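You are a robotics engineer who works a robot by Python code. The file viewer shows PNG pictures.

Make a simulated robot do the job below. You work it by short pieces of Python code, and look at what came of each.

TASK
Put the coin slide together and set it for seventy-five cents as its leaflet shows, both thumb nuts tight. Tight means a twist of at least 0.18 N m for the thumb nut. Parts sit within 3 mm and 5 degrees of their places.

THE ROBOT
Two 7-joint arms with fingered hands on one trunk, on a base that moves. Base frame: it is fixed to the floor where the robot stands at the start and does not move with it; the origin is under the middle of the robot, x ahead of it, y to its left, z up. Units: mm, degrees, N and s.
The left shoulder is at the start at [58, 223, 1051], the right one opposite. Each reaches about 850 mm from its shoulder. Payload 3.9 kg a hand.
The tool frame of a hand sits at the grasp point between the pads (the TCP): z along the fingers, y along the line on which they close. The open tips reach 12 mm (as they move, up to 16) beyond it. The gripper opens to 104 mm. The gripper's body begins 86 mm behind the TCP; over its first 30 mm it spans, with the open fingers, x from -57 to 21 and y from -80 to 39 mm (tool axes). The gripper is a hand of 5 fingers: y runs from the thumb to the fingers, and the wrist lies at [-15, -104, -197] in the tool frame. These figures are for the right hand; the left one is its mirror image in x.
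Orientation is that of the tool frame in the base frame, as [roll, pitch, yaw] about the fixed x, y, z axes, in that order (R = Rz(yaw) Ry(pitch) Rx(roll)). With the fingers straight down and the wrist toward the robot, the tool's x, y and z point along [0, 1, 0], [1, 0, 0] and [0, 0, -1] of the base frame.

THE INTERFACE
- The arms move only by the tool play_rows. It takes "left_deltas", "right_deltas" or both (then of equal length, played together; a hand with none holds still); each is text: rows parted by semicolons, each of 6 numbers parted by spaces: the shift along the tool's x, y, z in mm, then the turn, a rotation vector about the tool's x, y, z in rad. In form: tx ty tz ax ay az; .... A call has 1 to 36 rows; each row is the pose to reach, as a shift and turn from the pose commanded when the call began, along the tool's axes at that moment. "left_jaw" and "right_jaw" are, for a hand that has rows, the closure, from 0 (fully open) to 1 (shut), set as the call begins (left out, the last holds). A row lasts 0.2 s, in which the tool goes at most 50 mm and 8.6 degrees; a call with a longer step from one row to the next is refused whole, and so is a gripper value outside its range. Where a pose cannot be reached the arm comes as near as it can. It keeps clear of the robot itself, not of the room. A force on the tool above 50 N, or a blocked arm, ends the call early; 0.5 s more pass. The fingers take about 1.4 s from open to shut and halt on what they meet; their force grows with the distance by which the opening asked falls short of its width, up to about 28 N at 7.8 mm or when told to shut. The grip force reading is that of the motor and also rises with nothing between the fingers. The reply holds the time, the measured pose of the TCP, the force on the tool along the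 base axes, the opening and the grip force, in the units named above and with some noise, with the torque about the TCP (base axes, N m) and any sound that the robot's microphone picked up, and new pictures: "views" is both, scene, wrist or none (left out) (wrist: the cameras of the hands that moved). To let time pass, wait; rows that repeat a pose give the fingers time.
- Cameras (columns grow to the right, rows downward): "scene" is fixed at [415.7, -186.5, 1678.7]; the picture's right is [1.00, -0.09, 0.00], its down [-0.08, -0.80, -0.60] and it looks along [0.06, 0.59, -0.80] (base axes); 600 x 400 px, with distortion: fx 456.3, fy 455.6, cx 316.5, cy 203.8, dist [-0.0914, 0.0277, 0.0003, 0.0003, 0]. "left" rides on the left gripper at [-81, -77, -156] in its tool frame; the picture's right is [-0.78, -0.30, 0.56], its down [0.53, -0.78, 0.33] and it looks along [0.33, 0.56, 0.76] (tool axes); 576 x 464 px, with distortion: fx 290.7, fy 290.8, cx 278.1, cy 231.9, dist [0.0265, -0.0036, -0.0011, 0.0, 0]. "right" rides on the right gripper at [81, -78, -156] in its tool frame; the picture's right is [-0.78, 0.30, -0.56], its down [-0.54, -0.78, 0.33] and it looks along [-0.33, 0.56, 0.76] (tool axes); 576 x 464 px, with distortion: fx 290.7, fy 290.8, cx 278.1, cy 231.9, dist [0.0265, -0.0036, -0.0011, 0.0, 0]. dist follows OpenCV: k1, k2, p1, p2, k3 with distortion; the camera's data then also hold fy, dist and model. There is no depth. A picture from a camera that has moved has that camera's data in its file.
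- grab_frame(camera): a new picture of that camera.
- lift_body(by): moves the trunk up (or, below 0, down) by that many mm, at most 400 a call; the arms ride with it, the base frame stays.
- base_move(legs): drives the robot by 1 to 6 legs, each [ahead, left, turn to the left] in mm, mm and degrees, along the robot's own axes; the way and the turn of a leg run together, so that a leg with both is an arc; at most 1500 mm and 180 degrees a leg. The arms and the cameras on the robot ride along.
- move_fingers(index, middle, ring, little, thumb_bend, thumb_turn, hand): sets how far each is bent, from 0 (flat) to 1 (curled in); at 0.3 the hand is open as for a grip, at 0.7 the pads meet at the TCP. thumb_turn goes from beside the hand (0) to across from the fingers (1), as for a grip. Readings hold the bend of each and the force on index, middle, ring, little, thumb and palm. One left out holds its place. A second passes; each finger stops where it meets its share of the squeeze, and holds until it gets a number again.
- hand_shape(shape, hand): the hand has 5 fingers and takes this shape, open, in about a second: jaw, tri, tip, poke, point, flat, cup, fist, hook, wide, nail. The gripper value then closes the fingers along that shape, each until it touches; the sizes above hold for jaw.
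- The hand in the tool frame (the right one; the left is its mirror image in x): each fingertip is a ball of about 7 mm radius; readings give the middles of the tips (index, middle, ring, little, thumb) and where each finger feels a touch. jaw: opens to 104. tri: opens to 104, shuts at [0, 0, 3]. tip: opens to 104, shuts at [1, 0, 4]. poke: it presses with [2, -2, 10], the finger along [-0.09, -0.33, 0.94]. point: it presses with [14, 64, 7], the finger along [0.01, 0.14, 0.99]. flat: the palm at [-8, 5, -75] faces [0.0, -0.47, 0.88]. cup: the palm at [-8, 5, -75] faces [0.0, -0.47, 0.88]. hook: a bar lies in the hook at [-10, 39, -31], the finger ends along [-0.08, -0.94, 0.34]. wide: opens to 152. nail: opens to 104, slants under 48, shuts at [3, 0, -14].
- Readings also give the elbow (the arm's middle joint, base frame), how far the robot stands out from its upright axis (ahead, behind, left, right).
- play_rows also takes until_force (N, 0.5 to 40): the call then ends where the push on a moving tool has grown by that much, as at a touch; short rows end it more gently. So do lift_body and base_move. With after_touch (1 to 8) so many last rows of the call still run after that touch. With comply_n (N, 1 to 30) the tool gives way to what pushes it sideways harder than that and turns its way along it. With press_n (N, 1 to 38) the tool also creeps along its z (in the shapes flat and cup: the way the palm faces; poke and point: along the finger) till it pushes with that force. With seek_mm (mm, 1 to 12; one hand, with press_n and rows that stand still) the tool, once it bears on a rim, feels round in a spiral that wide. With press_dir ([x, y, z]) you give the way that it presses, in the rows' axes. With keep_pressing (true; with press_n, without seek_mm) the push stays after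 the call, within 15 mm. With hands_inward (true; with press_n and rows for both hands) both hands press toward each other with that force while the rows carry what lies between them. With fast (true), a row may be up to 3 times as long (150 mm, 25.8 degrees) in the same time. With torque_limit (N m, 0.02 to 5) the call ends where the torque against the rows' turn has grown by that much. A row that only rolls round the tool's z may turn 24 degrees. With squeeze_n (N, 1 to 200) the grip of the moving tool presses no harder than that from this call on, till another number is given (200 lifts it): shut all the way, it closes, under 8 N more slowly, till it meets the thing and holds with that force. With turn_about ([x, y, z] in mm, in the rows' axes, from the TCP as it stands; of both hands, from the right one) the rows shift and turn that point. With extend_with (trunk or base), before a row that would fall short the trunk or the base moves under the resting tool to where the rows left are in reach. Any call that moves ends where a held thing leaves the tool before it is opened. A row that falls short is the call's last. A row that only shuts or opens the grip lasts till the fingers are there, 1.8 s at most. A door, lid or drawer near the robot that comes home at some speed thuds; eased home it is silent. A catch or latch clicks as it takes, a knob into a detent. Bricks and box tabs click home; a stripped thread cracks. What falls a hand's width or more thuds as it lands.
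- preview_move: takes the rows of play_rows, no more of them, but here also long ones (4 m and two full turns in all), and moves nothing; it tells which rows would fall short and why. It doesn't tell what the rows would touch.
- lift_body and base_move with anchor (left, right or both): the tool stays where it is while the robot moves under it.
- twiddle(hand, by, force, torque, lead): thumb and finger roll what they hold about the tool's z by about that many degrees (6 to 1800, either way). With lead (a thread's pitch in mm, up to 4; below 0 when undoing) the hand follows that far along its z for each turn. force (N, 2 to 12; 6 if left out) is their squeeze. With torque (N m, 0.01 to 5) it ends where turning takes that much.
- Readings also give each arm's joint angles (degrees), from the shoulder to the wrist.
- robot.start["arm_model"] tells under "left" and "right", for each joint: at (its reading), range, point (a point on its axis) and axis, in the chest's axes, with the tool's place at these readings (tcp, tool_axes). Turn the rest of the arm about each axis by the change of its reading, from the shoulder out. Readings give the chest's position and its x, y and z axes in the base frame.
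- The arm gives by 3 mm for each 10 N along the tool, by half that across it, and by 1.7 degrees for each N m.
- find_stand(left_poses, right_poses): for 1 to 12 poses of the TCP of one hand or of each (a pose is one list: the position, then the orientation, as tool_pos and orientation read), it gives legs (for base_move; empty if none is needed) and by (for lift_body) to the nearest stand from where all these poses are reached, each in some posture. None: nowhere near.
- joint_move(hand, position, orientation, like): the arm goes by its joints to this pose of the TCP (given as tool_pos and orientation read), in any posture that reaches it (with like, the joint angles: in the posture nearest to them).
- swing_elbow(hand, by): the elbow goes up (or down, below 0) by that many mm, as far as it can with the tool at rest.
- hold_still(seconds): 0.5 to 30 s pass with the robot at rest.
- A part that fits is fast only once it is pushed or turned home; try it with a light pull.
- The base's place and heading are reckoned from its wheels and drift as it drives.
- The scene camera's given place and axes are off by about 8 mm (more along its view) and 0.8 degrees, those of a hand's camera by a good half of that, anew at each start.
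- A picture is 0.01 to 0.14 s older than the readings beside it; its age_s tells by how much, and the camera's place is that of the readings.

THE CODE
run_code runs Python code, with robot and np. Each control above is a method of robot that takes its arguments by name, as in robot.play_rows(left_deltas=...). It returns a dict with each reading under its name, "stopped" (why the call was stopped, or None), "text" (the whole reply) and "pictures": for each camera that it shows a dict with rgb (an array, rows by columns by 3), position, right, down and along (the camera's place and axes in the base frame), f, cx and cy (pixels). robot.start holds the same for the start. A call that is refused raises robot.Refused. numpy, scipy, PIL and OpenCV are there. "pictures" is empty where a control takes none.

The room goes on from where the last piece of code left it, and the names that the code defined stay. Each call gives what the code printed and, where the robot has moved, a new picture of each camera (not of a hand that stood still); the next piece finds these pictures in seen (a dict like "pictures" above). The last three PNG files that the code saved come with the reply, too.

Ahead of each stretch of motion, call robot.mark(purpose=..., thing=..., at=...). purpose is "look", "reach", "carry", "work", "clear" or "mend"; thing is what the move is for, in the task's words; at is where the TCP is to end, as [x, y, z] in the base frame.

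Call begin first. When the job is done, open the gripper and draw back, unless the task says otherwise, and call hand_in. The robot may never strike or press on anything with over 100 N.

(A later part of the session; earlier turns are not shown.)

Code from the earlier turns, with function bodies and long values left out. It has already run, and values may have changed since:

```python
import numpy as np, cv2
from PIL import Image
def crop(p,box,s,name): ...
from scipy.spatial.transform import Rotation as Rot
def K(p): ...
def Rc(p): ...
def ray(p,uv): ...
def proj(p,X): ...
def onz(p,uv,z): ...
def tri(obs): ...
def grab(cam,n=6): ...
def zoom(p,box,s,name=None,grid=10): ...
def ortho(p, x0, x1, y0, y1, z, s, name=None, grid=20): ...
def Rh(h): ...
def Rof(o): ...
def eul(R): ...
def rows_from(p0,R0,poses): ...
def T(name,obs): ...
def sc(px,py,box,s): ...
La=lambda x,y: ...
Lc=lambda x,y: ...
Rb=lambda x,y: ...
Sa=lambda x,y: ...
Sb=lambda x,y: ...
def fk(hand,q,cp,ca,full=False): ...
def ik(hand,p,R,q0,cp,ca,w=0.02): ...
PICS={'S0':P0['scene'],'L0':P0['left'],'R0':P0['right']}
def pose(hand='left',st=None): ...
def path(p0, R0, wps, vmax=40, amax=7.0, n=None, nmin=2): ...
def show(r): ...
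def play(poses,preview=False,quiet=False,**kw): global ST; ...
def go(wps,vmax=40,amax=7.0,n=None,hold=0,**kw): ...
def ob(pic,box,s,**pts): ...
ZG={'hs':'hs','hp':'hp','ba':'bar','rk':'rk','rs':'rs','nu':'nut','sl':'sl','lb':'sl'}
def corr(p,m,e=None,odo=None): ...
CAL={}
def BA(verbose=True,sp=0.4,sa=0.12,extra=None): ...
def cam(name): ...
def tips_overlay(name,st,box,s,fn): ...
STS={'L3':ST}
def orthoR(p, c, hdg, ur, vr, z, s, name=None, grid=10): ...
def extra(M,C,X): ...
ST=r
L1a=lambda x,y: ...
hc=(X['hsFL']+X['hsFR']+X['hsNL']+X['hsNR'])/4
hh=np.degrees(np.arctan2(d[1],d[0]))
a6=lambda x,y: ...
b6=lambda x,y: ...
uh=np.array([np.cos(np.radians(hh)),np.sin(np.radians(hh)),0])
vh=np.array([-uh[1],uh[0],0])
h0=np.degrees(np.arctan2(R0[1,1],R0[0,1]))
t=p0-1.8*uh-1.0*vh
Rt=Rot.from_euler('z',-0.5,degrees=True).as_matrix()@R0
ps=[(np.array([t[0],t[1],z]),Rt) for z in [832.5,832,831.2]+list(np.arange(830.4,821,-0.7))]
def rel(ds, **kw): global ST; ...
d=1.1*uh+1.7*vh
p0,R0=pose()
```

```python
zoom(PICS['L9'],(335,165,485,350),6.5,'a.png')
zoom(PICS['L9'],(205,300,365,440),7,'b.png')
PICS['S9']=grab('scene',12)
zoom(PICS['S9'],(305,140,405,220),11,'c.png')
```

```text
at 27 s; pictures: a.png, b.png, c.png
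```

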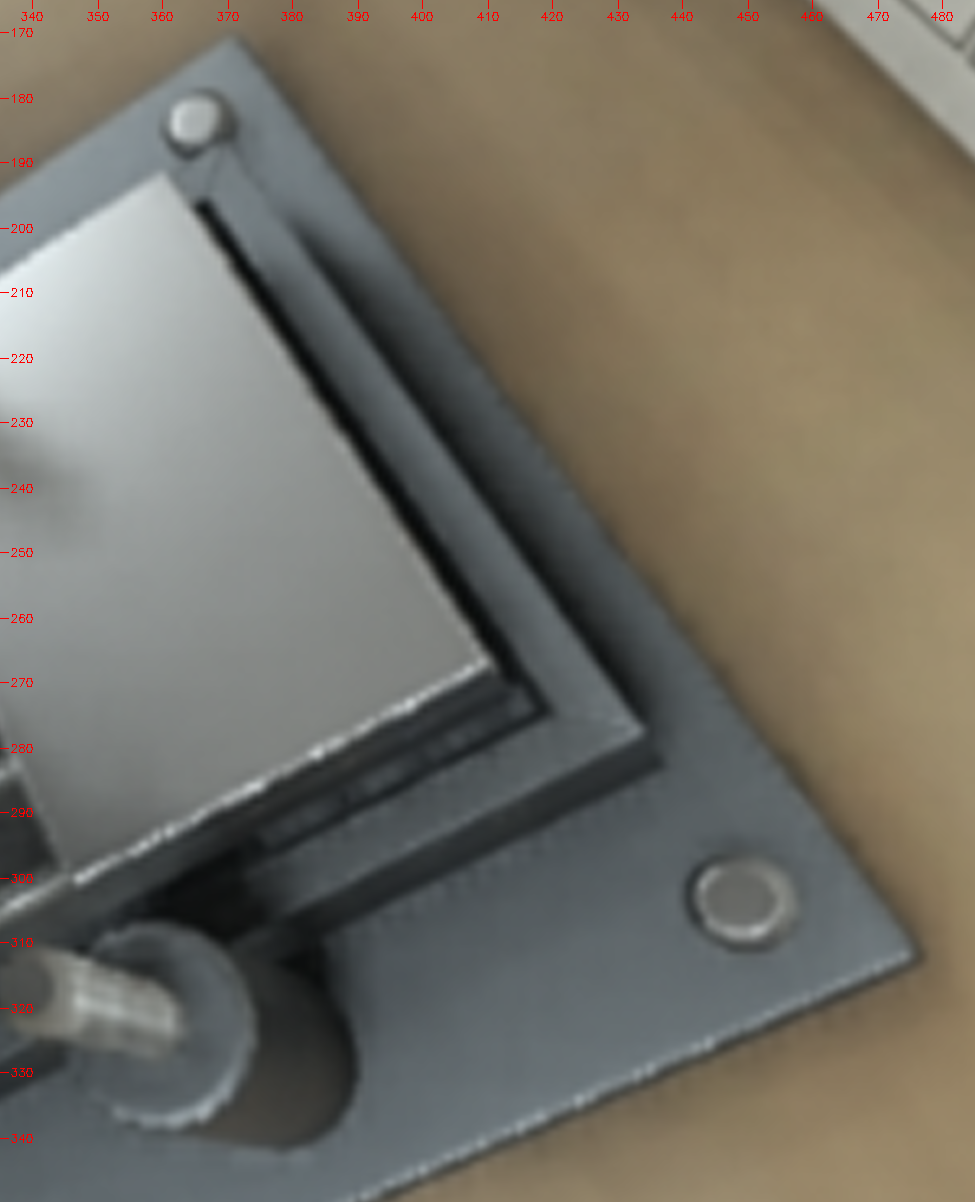

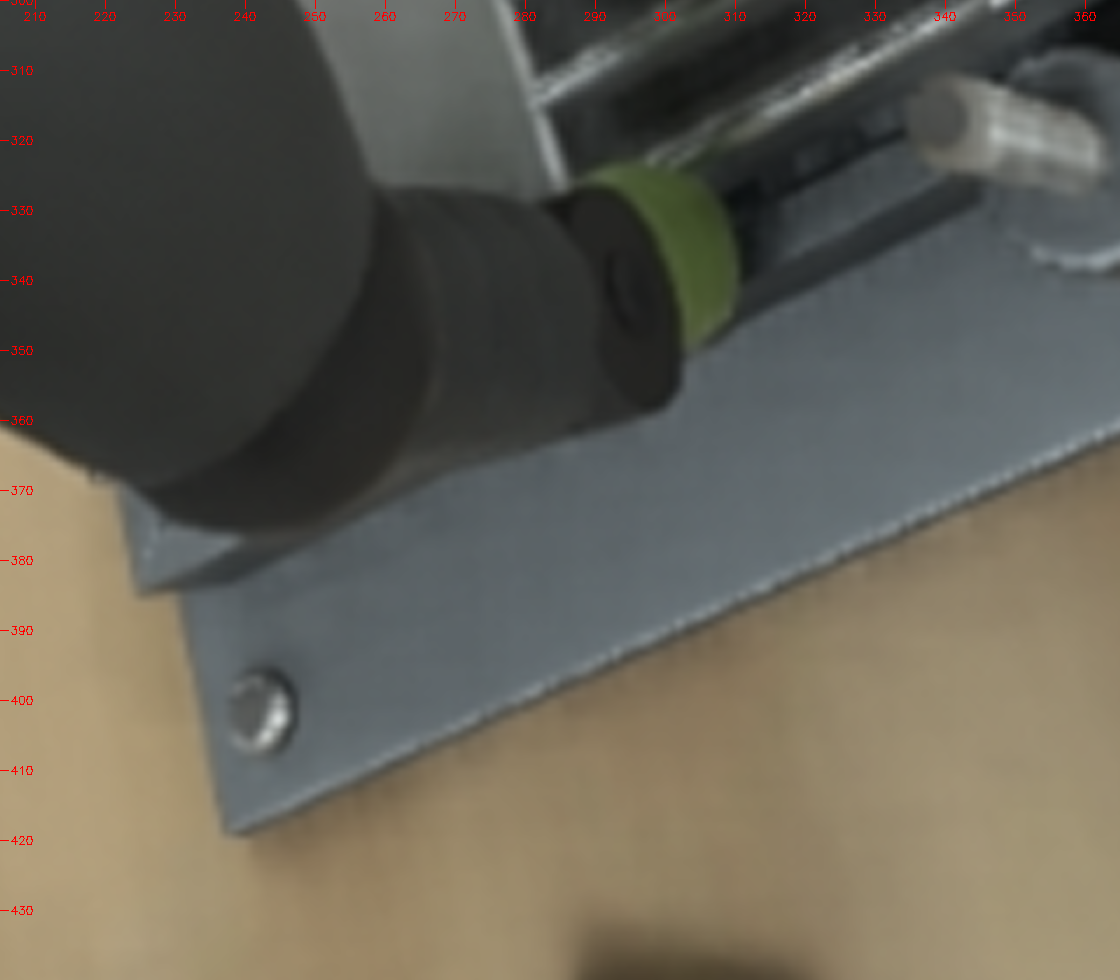

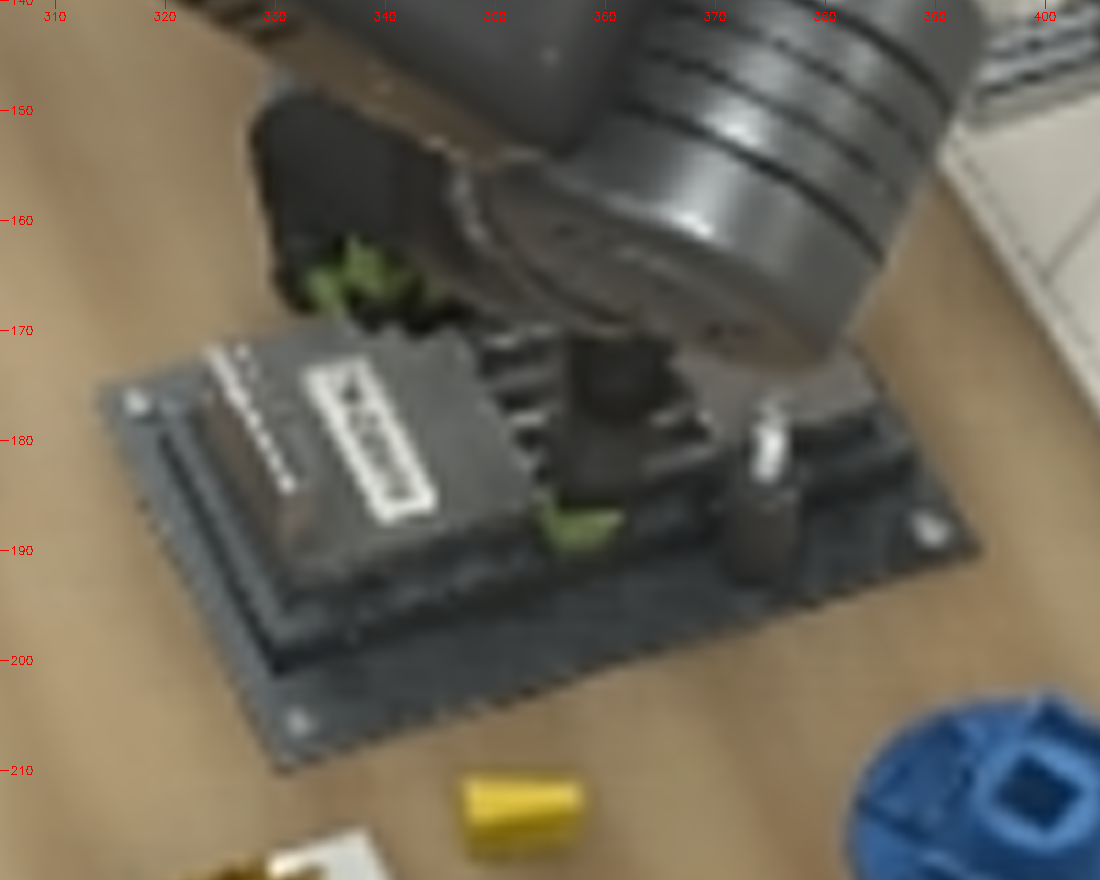

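```python
ob('L9',(335,165),6.5,hsFL=(198,122),hsFR=(741,898),hpFL=(233,34),hpFR=(920,955),rmiFR=(552,714),rmiFL=(208,199),rmoFR=(646,732))
ob('L9',(205,300),7,hsNR=(258,712),hpNR=(226,835),rmoNR=(139,595),stR=(938,116))
ob('L6',(345,180),7,rmiFR=(605,773),rmiFL=(283,300),rmoFR=(686,795))
ob('L6',(225,300),6.5,rmoNR=(265,520))
ob('L1',(255,190),4.5,rmoNR=(458,595))
ob('L0',(230,150),5,rmoNR=(483,540))
ZG['rm']='rim'
BA(extra=extra,sp=0.5,sa=0.18)
X=CAL['X'];C=CAL['C']
hc=(X['hsFL']+X['hsFR']+X['hsNL']+X['hsNR'])/4
d=(X['hsFL']+X['hsFR']-X['hsNL']-X['hsNR']); hh=np.degrees(np.arctan2(d[1],d[0])); print(hc,hh)
Zh=Rot.from_euler('z',-hh,degrees=True)
for n in X:
    if n[:2] in('rm','st','hp'): print(n,np.round(Zh.apply(X[n]-hc),1))
a9=lambda x,y:sc(x,y,(335,165),6.5)
p0,R0=pose()
for nm,uv in (('TL',a9(492,664)),('TR',a9(163,172))):
    for zt in (0.5,1.3,2.0):
        Xw=onz(C['L9'],[uv],p0[2]-zt)[0]; print(nm,zt,np.round(Zh.apply(Xw-hc),1))
print(onz(C['L2'],[(310,209)],X['slTL'][2])[0]-X['slTL'], np.linalg.norm(onz(C['L2'],[(310,209)],X['slTL'][2])[0]-X['slTL']),np.linalg.norm(X['slTL']-X['slTR']))
```

```text
S [-2.15 -3.92 11.12  0.43 -0.43 -0.11] sd [3.48 3.54 2.3  0.18 0.19 0.16]
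L [ 0.06  0.68 -2.25 -0.38 -0.05  0.1 ] sd [0.65 0.59 0.72 0.13 0.14 0.13]
R [-2.03 -1.39  4.93  0.12 -0.03  0.03] sd [1.88 1.7  1.36 0.2  0.23 0.19]
odo [0.9  0.02 0.04]
L0 rms 0.39 [-0.08 -0.24 -0.18  0.06  0.    0.07] [('lbD', array([-1.3,  0.3])), ('slTR', array([ 0.8, -0.7])), ('stL', array([-1.2, -0.1])), ('stR', array([-0.4, -1. ]))]
L1 rms 0.22 [-0.2  -0.01 -0.23 -0.01 -0.02  0.03] [('stR', array([0.3, 1. ]))]
L2 rms 0.18 [-0.19  0.   -0.62 -0.09  0.1   0.06] []
L3 rms 0.19 [ 0.3  -0.06  0.25 -0.08 -0.07  0.07] []
L4 rms 0.16 [-0.09  0.4   0.26  0.17  0.01 -0.08] []
L6 rms 0.19 [-0.    0.21  0.17  0.1   0.01 -0.08] []
L9 rms 0.14 [ 0.34  0.21  0.17  0.01 -0.06 -0.03] []
R0 rms 0.24 [-0.06 -0.05 -0.13 -0.    0.06 -0.03] []
R1 rms 0.23 [ 0.01  0.01  0.24  0.04 -0.07  0.04] []
S0 rms 0.29 [ 0. -0. -0.  0. -0.  0.] []
barL [400.4 606.3 809.9]
barR [434.1 530.5 809.9]
bsA [703.1  23.2 808.1]
bsB [604.3  -3.6 808.1]
hpFL [644.7 587.  802.7]
hpFR [674.1 479.8 802.7]
hpNL [483.8 542.9 802.7]
hpNR [512.9 436.3 802.7]
hsFL [639.  576.7 804.6]
hsFR [663.7 486.  804.6]
hsNL [494.3 538.1 804.6]
hsNR [519.1 446.9 804.6]
lbA [672.9 154.4 811.9]
lbB [686.2 110.1 811.9]
lbC [661.1 146.8 811.9]
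lbD [698.1 117.8 811.9]
nutF [725.9 268.5 814.4]
nutN [559.1 180.8 814.4]
rkFL [528.7 416.3 805.4]
rkFR [567.9 269.8 805.4]
rkNL [458.7 397.2 805.4]
rkNR [499.1 251.1 805.4]
rmiFL [640.  559.9 816. ]
rmiFR [655.7 501.3 816. ]
rmoFR [661.8 498.1 816. ]
rmoNR [513.9 458.3 816. ]
rsL [530.7 384.8 806.9]
rsR [496.6 282.7 806.9]
slTL [572.4  94.5 811.9]
slTR [604.1  48.  811.9]
stL [600.3 561.5 857.4]
stR [621.8 480.2 857.4]
{'bar': 2.02, 'bs': 1.18, 'hp': 0.88, 'hs': 0.87, 'nut': 0.76, 'rim': 0.87, 'rk': 0.8, 'rs': 0.95, 'sl': 0.5, 'st': 0.86}
[579.00855497 511.90561267 804.56213143] 15.041989623691839
hpFL [82.9 55.5 -1.9]
hpFR [ 83.5 -55.7  -1.9]
hpNL [-83.9  54.6  -1.9]
hpNR [-83.5 -55.9  -1.9]
rmiFL [71.4 30.6 11.5]
rmiFR [ 71.3 -30.1  11.5]
rmoFR [ 76.3 -34.8  11.5]
rmoNR [-76.8 -34.9  11.5]
stL [33.4 42.4 52.8]
stR [ 33.1 -41.7  52.8]
TL 0.5 [ 69.9 -28.6  25.4]
TL 1.3 [ 69.9 -28.4  24.6]
TL 2.0 [ 69.9 -28.1  23.9]
TR 0.5 [69.7 27.1 25.4]
TR 1.3 [69.7 27.7 24.6]
TR 2.0 [69.7 28.1 23.9]
[115.91298989  78.33538377   0.        ] 139.90087053711417 56.254893521496264
at 27 s; pictures: none, as the robot has not moved
```

```python
robot.mark(purpose="carry",thing="coin slide",at=[572.4,511.6,825.])
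r=rel([0.3*vh+[0,0,-z] for z in np.arange(0.7,10,0.7)],until_force=4)
PICS['L10']=grab('left',8);STS['L10']=ST
p0,R0=pose()
Image.fromarray(np.hstack([orthoR(cam('L10'),hc,hh,(-90,90),(-50,50),z,6) for z in (816,p0[2]-1.3)])).save('a.png')
```

```text
stopped: stopped in row 5 (left hand): the force on the tool changed by as much as was asked; the commanded pose now lies on the row's line, as far along as the tool got
   time_s: 28.3
   left_tool_pos: [572.2, 511.2, 830.1]
   left_orientation: [-180.0, 0.0, -165.2]
   left_wrist_force: [0.8, -1.5, -1.2]
   left_ft_torque: [0.04, 0.01, -0.03]
   left_gripper_width: 47.7
   left_gripper_force: 20.1
   left_shape: tri
   left_bend: [0.5, 0.51, 1.0, 1.0, 0.55, 1.0]
   left_finger forces: [9.4, 10.6, 0.0, 0.0, 20.6, 0.0]
   left_fingertips: [[-7.3, 31.3, 4.3], [7.5, 33.8, 3.3], [25.5, -4.1, -65.9], [37.2, -4.5, -70.1], [-0.5, -34.9, 3.6]]
   left_touch: [[-8.1, 27.3, 3.6], [8.3, 27.8, 3.8], -, -, [-0.1, -29.4, 2.7]]
   left_joint angles: [-38.3, 126.0, 24.2, 94.9, 84.4, -85.0, 134.5]
   left joints allow a turn about the tool's z of: [270.0, -90.0]
   stopped in row 5 (left hand): the force on the tool changed by as much as was asked; the commanded pose now lies on the row's line, as far along as the tool got
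at 28 s; pictures: scene, a.png
```

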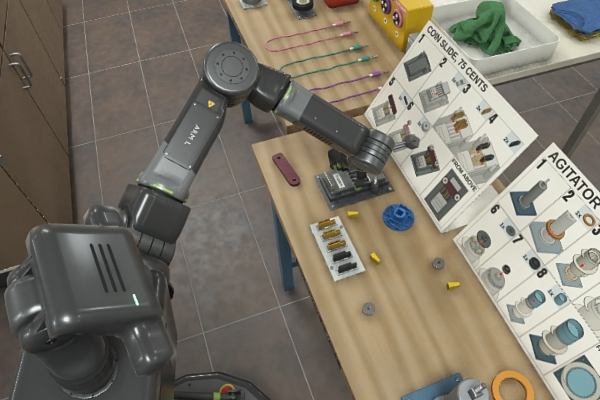

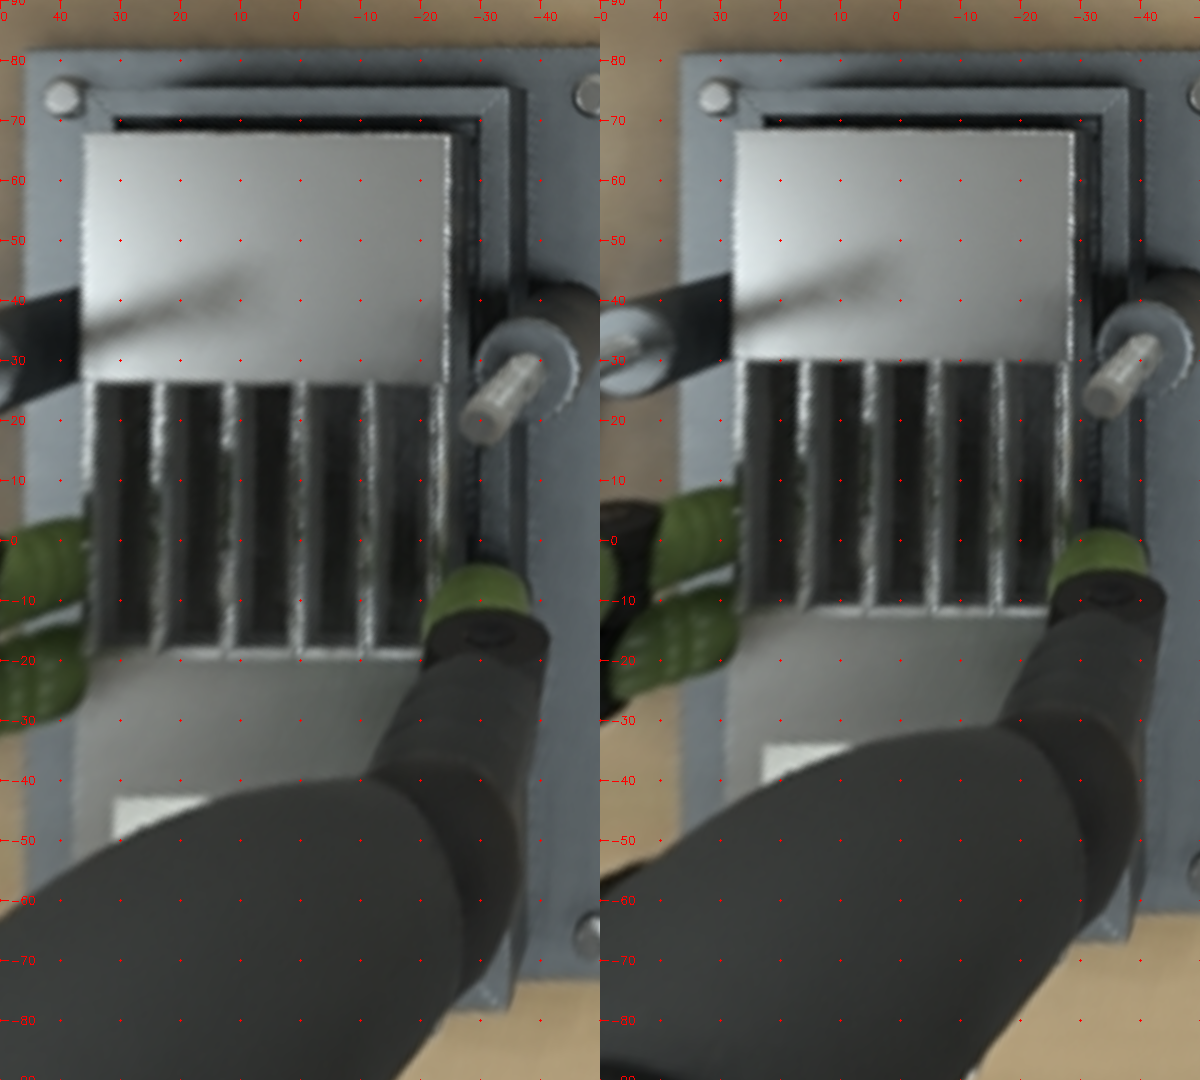

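```python
robot.mark(purpose="clear",thing="coin slide",at=[572.6,511.3,830.5])
r=rel([0.4*uh+[0,0,0.3]]*4,left_jaw=0.33)
PICS['L11']=grab('left',8);STS['L11']=ST
Image.fromarray(np.hstack([orthoR(cam('L11'),hc,hh,(-90,90),(-50,50),z,6) for z in (816,823)])).save('a.png')
zoom(PICS['L11'],(220,170,460,400),5,'b.png')
```

```text
stopped: None
   time_s: 30.0
   left_tool_pos: [572.0, 511.5, 830.0]
   left_orientation: [-179.9, 0.1, -165.2]
   left_wrist_force: [0.2, 0.0, -0.1]
   left_mean force: [0.12, -0.03, 0.22]
   left_ft_torque: [-0.02, -0.01, -0.01]
   left_gripper_width: 70.6
   left_gripper_force: 0.0
   left_shape: tri
   left_bend: [0.43, 0.43, 0.95, 0.96, 0.43, 0.99]
   left_finger forces: [0.1, 0.1, 0.0, 0.0, 0.1, 0.0]
   left_fingertips: [[-10.2, 42.3, 3.8], [7.2, 42.2, 3.7], [25.0, -7.1, -55.0], [37.3, -7.8, -62.3], [0.1, -42.1, 3.6]]
   left_joint angles: [-38.3, 125.9, 24.2, 94.9, 84.4, -84.9, 134.5]
   left joints allow a turn about the tool's z of: [270.0, -90.0]
at 30 s; pictures: scene, left, a.png, b.png
```

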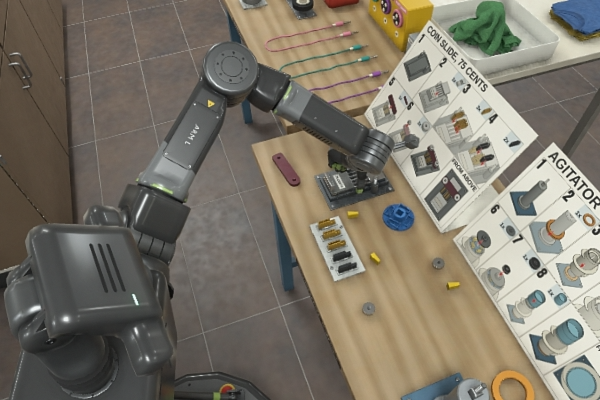

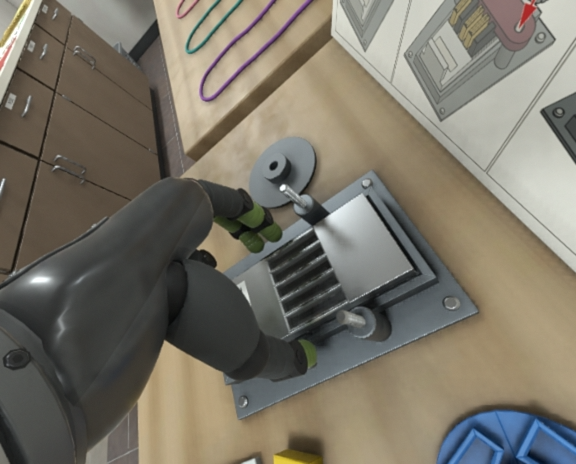

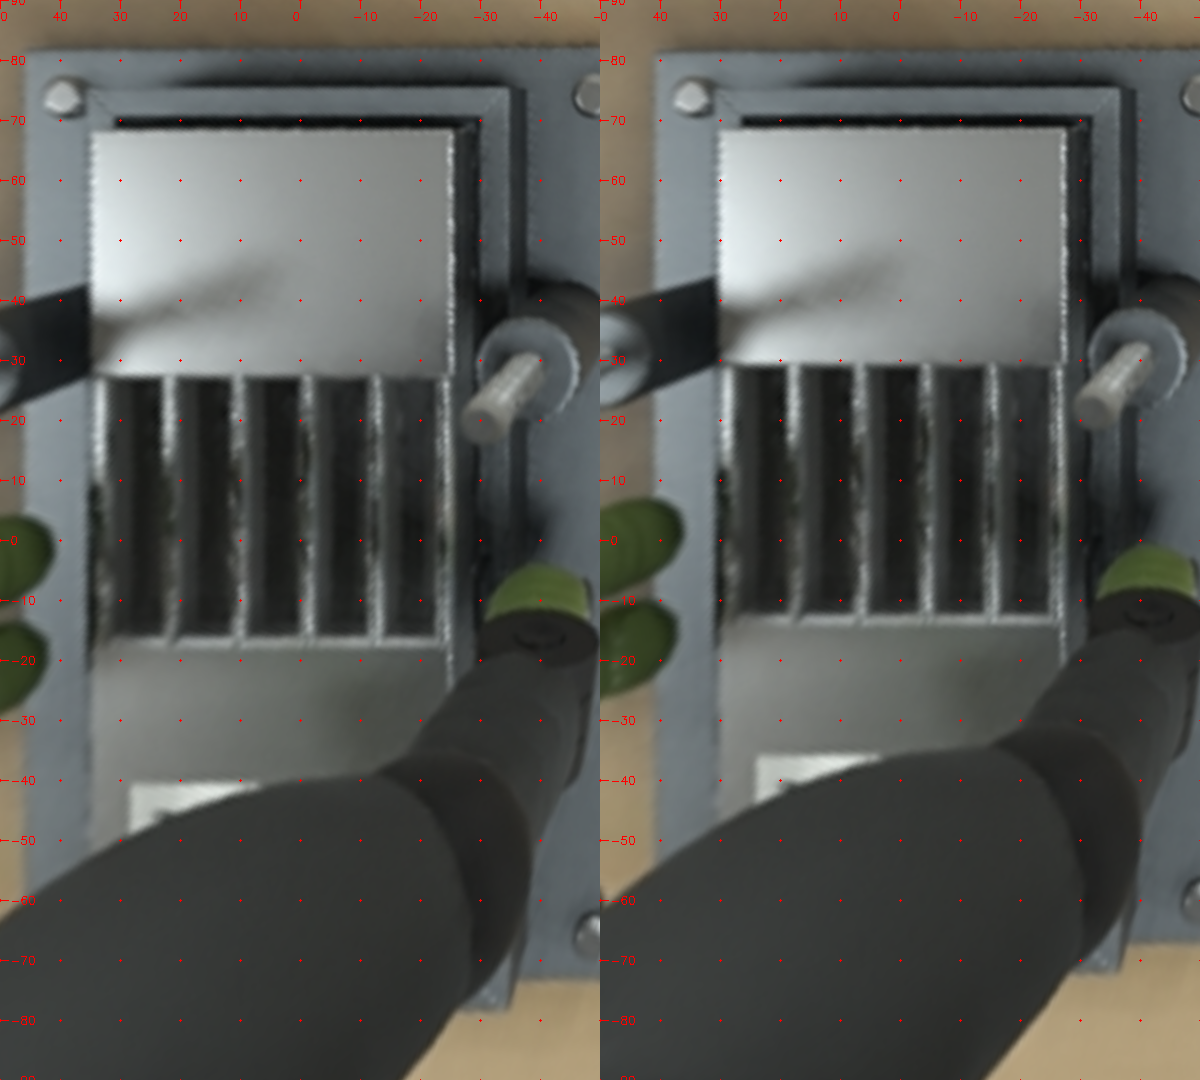

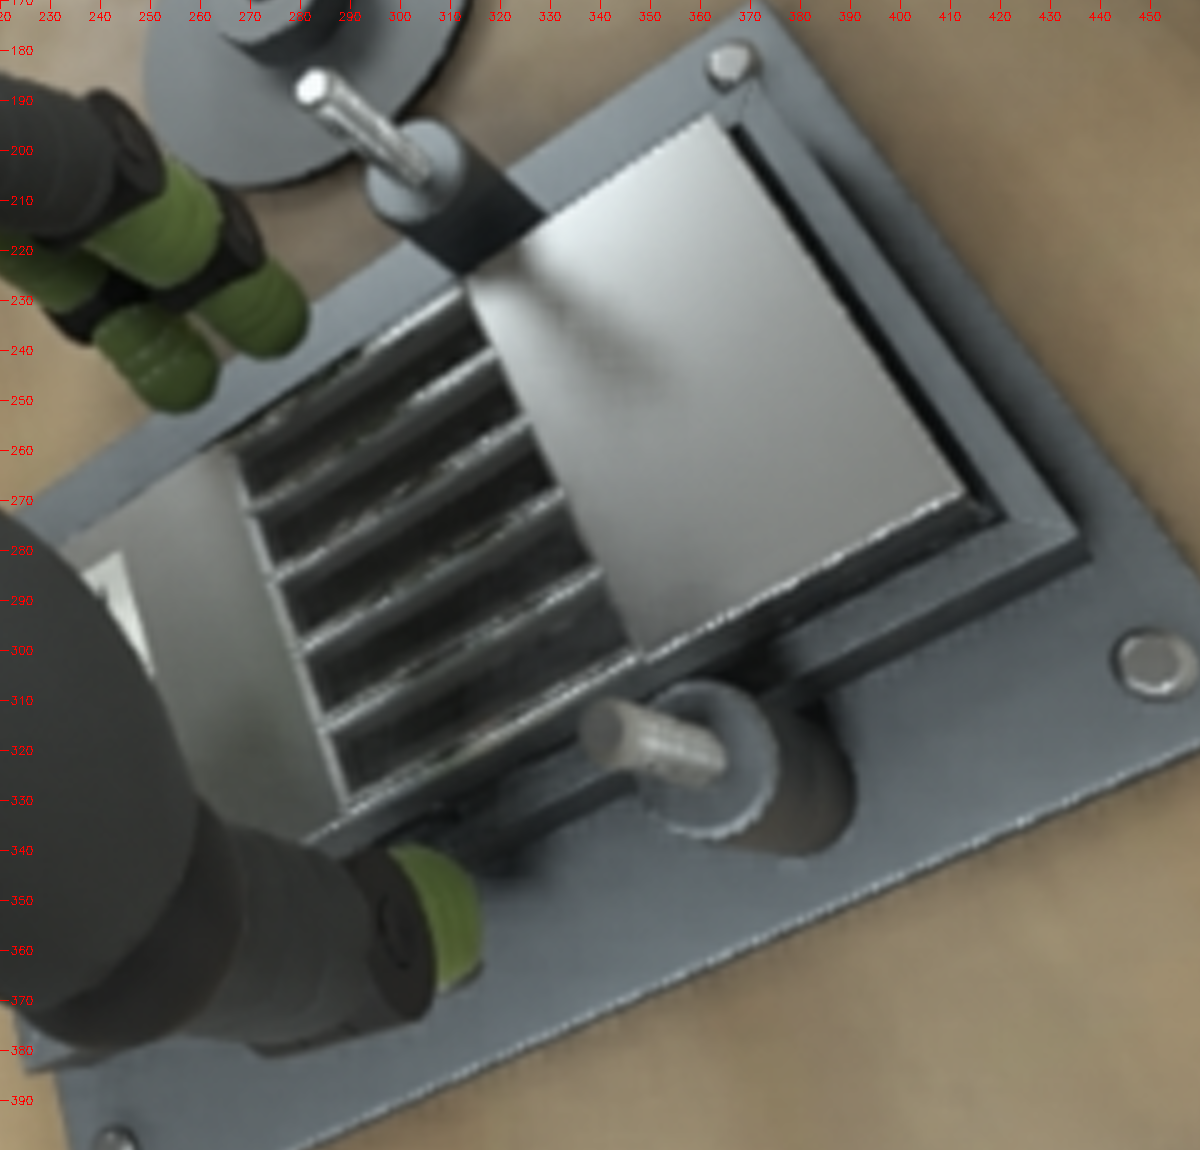

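```python
rc=(X['rkFL']+X['rkFR']+X['rkNL']+X['rkNR'])/4
d=(X['rkFL']+X['rkNL']-X['rkFR']-X['rkNR']); rh=np.degrees(np.arctan2(d[1],d[0]))-90; print(rc,rh)
for z,fn in ((819,'a.png'),(825,'b.png')):
    Image.fromarray(np.vstack([orthoR(cam(n),rc,rh,(-32,32),(-80,80),z,6.5) for n in ('L1','L2','S0')])).save(fn)
zoom(PICS['S0'],(305,210,370,282),14,'c.png')
```

```text
[513.61085987 333.58817749 805.39686059] 15.236332164818876
at 30 s; pictures: a.png, b.png, c.png
```

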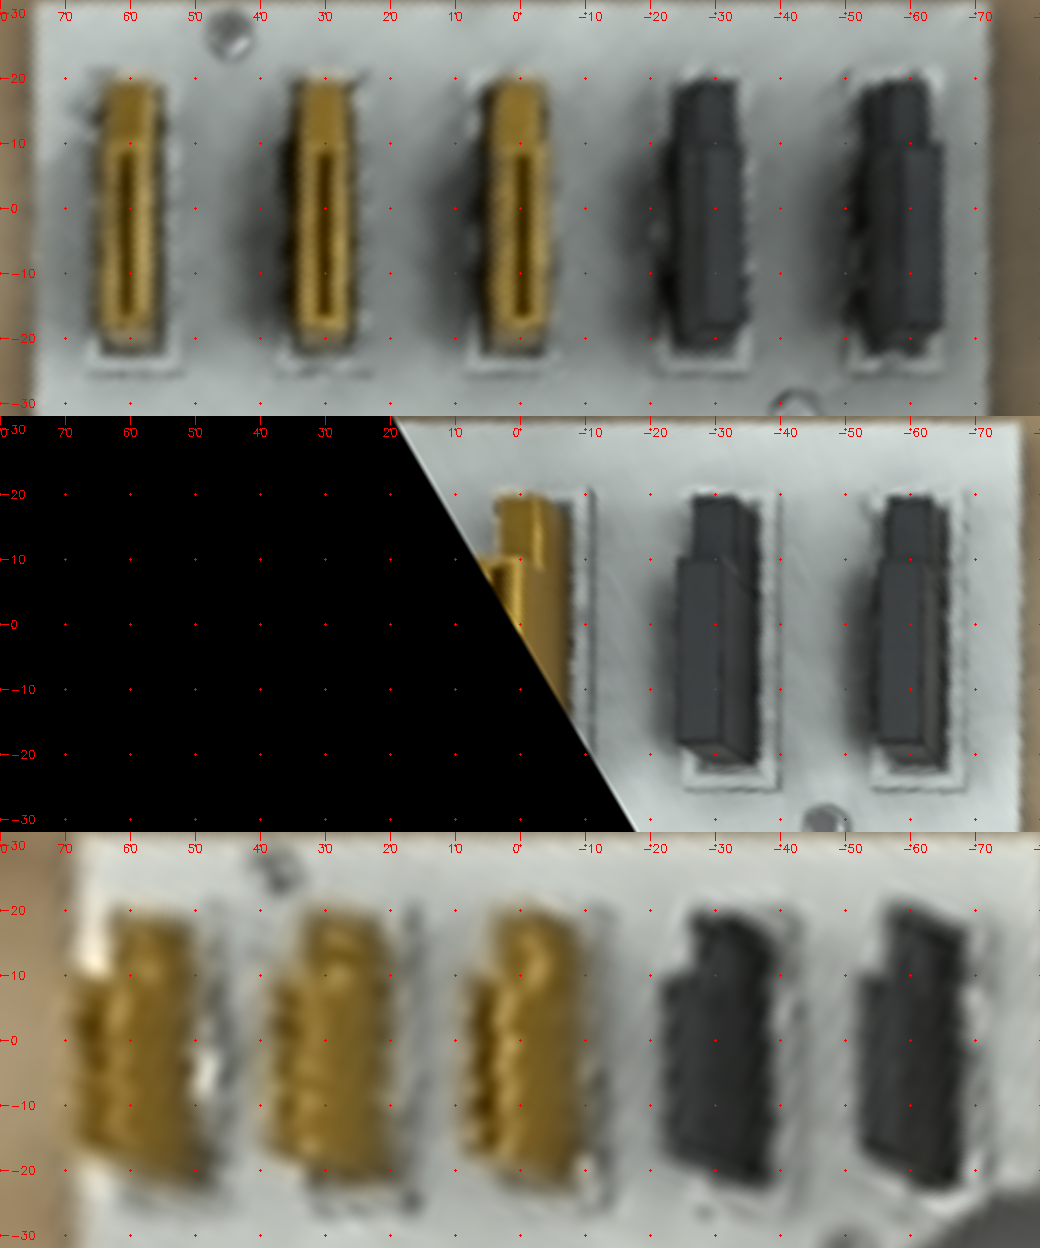

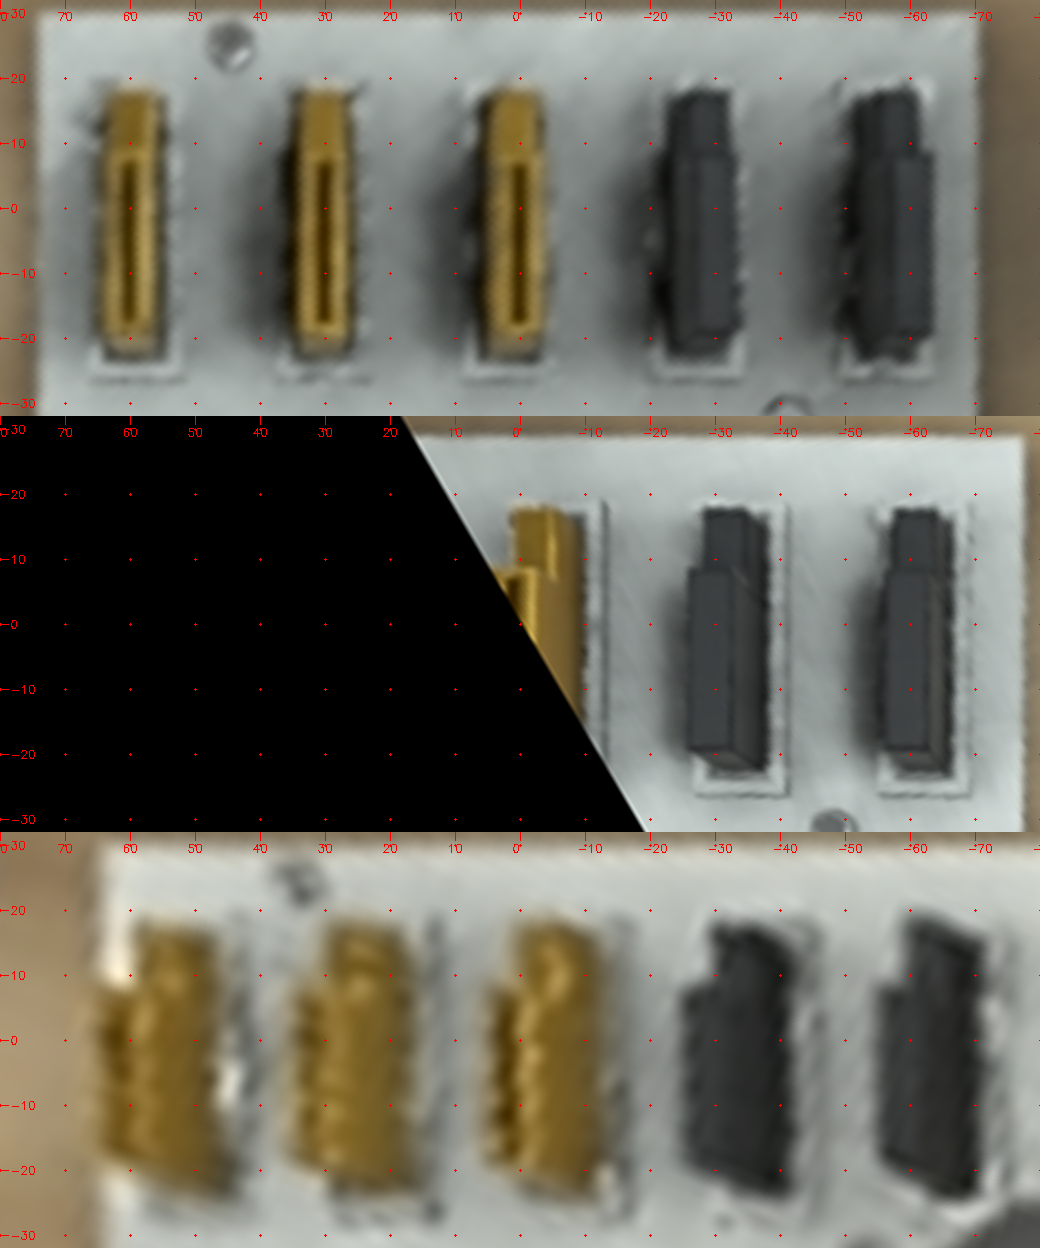

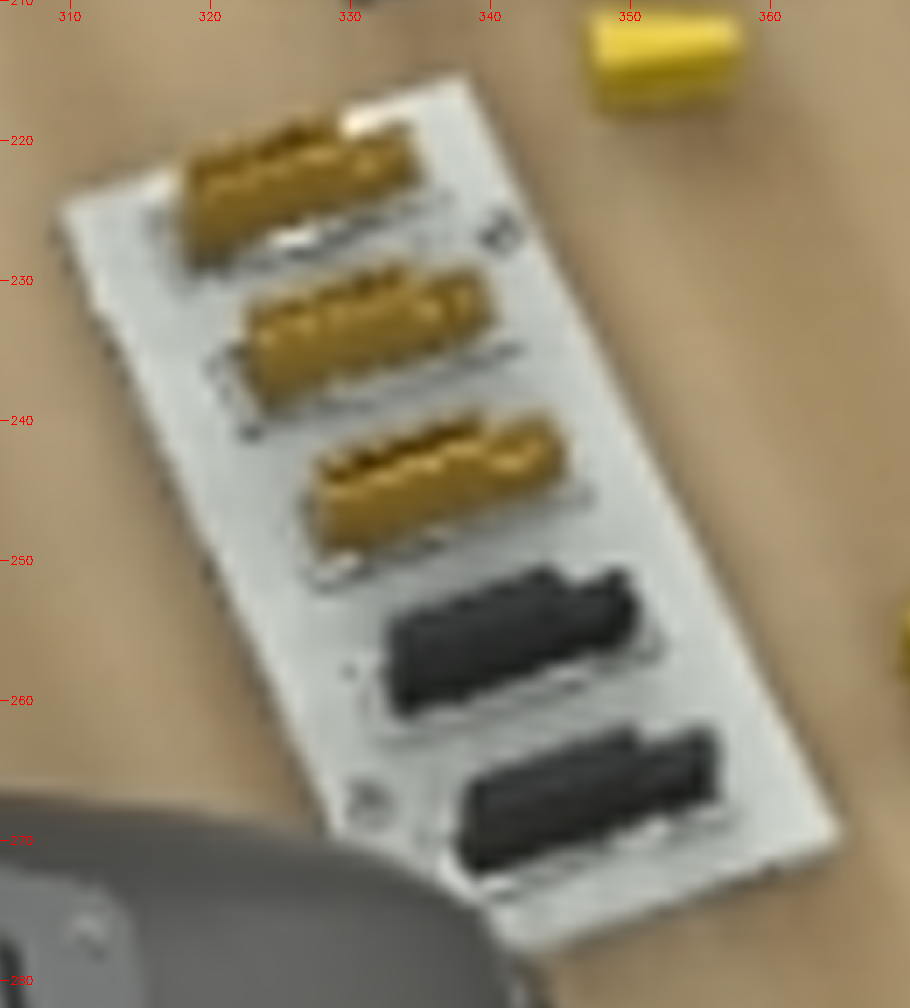

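```python
p0,R0=pose()
robot.mark(purpose="clear",thing="coin slide",at=[555,470,890])
r=go([([p0[0],p0[1],874],R0),([555,470,890],Rh(62))],vmax=25,quiet=True)
robot.mark(purpose="reach",thing="brass insert",at=[498,391,850])
ST=robot.hand_shape(shape='tip',hand='left');show(ST)
PICS['L12']=grab('left',8);STS['L12']=ST
PICS['S12']=grab('scene',8)
zoom(PICS['L12'],(210,150,430,380),5,'a.png')
Image.fromarray(np.hstack([orthoR(cam('L12'),hc,hh,(-90,90),(-60,60),z,6) for z in (816,825)])).save('b.png')
```

```text
stopped: None
   time_s: 34.1
   left_tool_pos: [555.9, 470.7, 890.3]
   left_orientation: [-180.0, 0.3, 152.1]
   left_wrist_force: [-0.8, -0.5, 0.3]
   left_ft_torque: [-0.02, 0.0, -0.01]
   left_gripper_width: 96.9
   left_gripper_force: 0.0
   left_shape: tip
   left_bend: [0.3, 0.92, 0.95, 0.96, 0.35, 0.98]
   left_finger forces: [0.1, 0.0, 0.0, 0.1, 0.0, 0.0]
   left_fingertips: [[-1.0, 58.2, 2.2], [9.2, -3.6, -44.8], [25.0, -7.1, -55.0], [37.3, -7.8, -62.3], [-0.5, -59.3, 1.6]]
   left_joint angles: [-13.1, 112.1, 17.5, 116.2, 68.3, -80.3, 102.2]
at 36 s; pictures: scene, left, a.png, b.png
```

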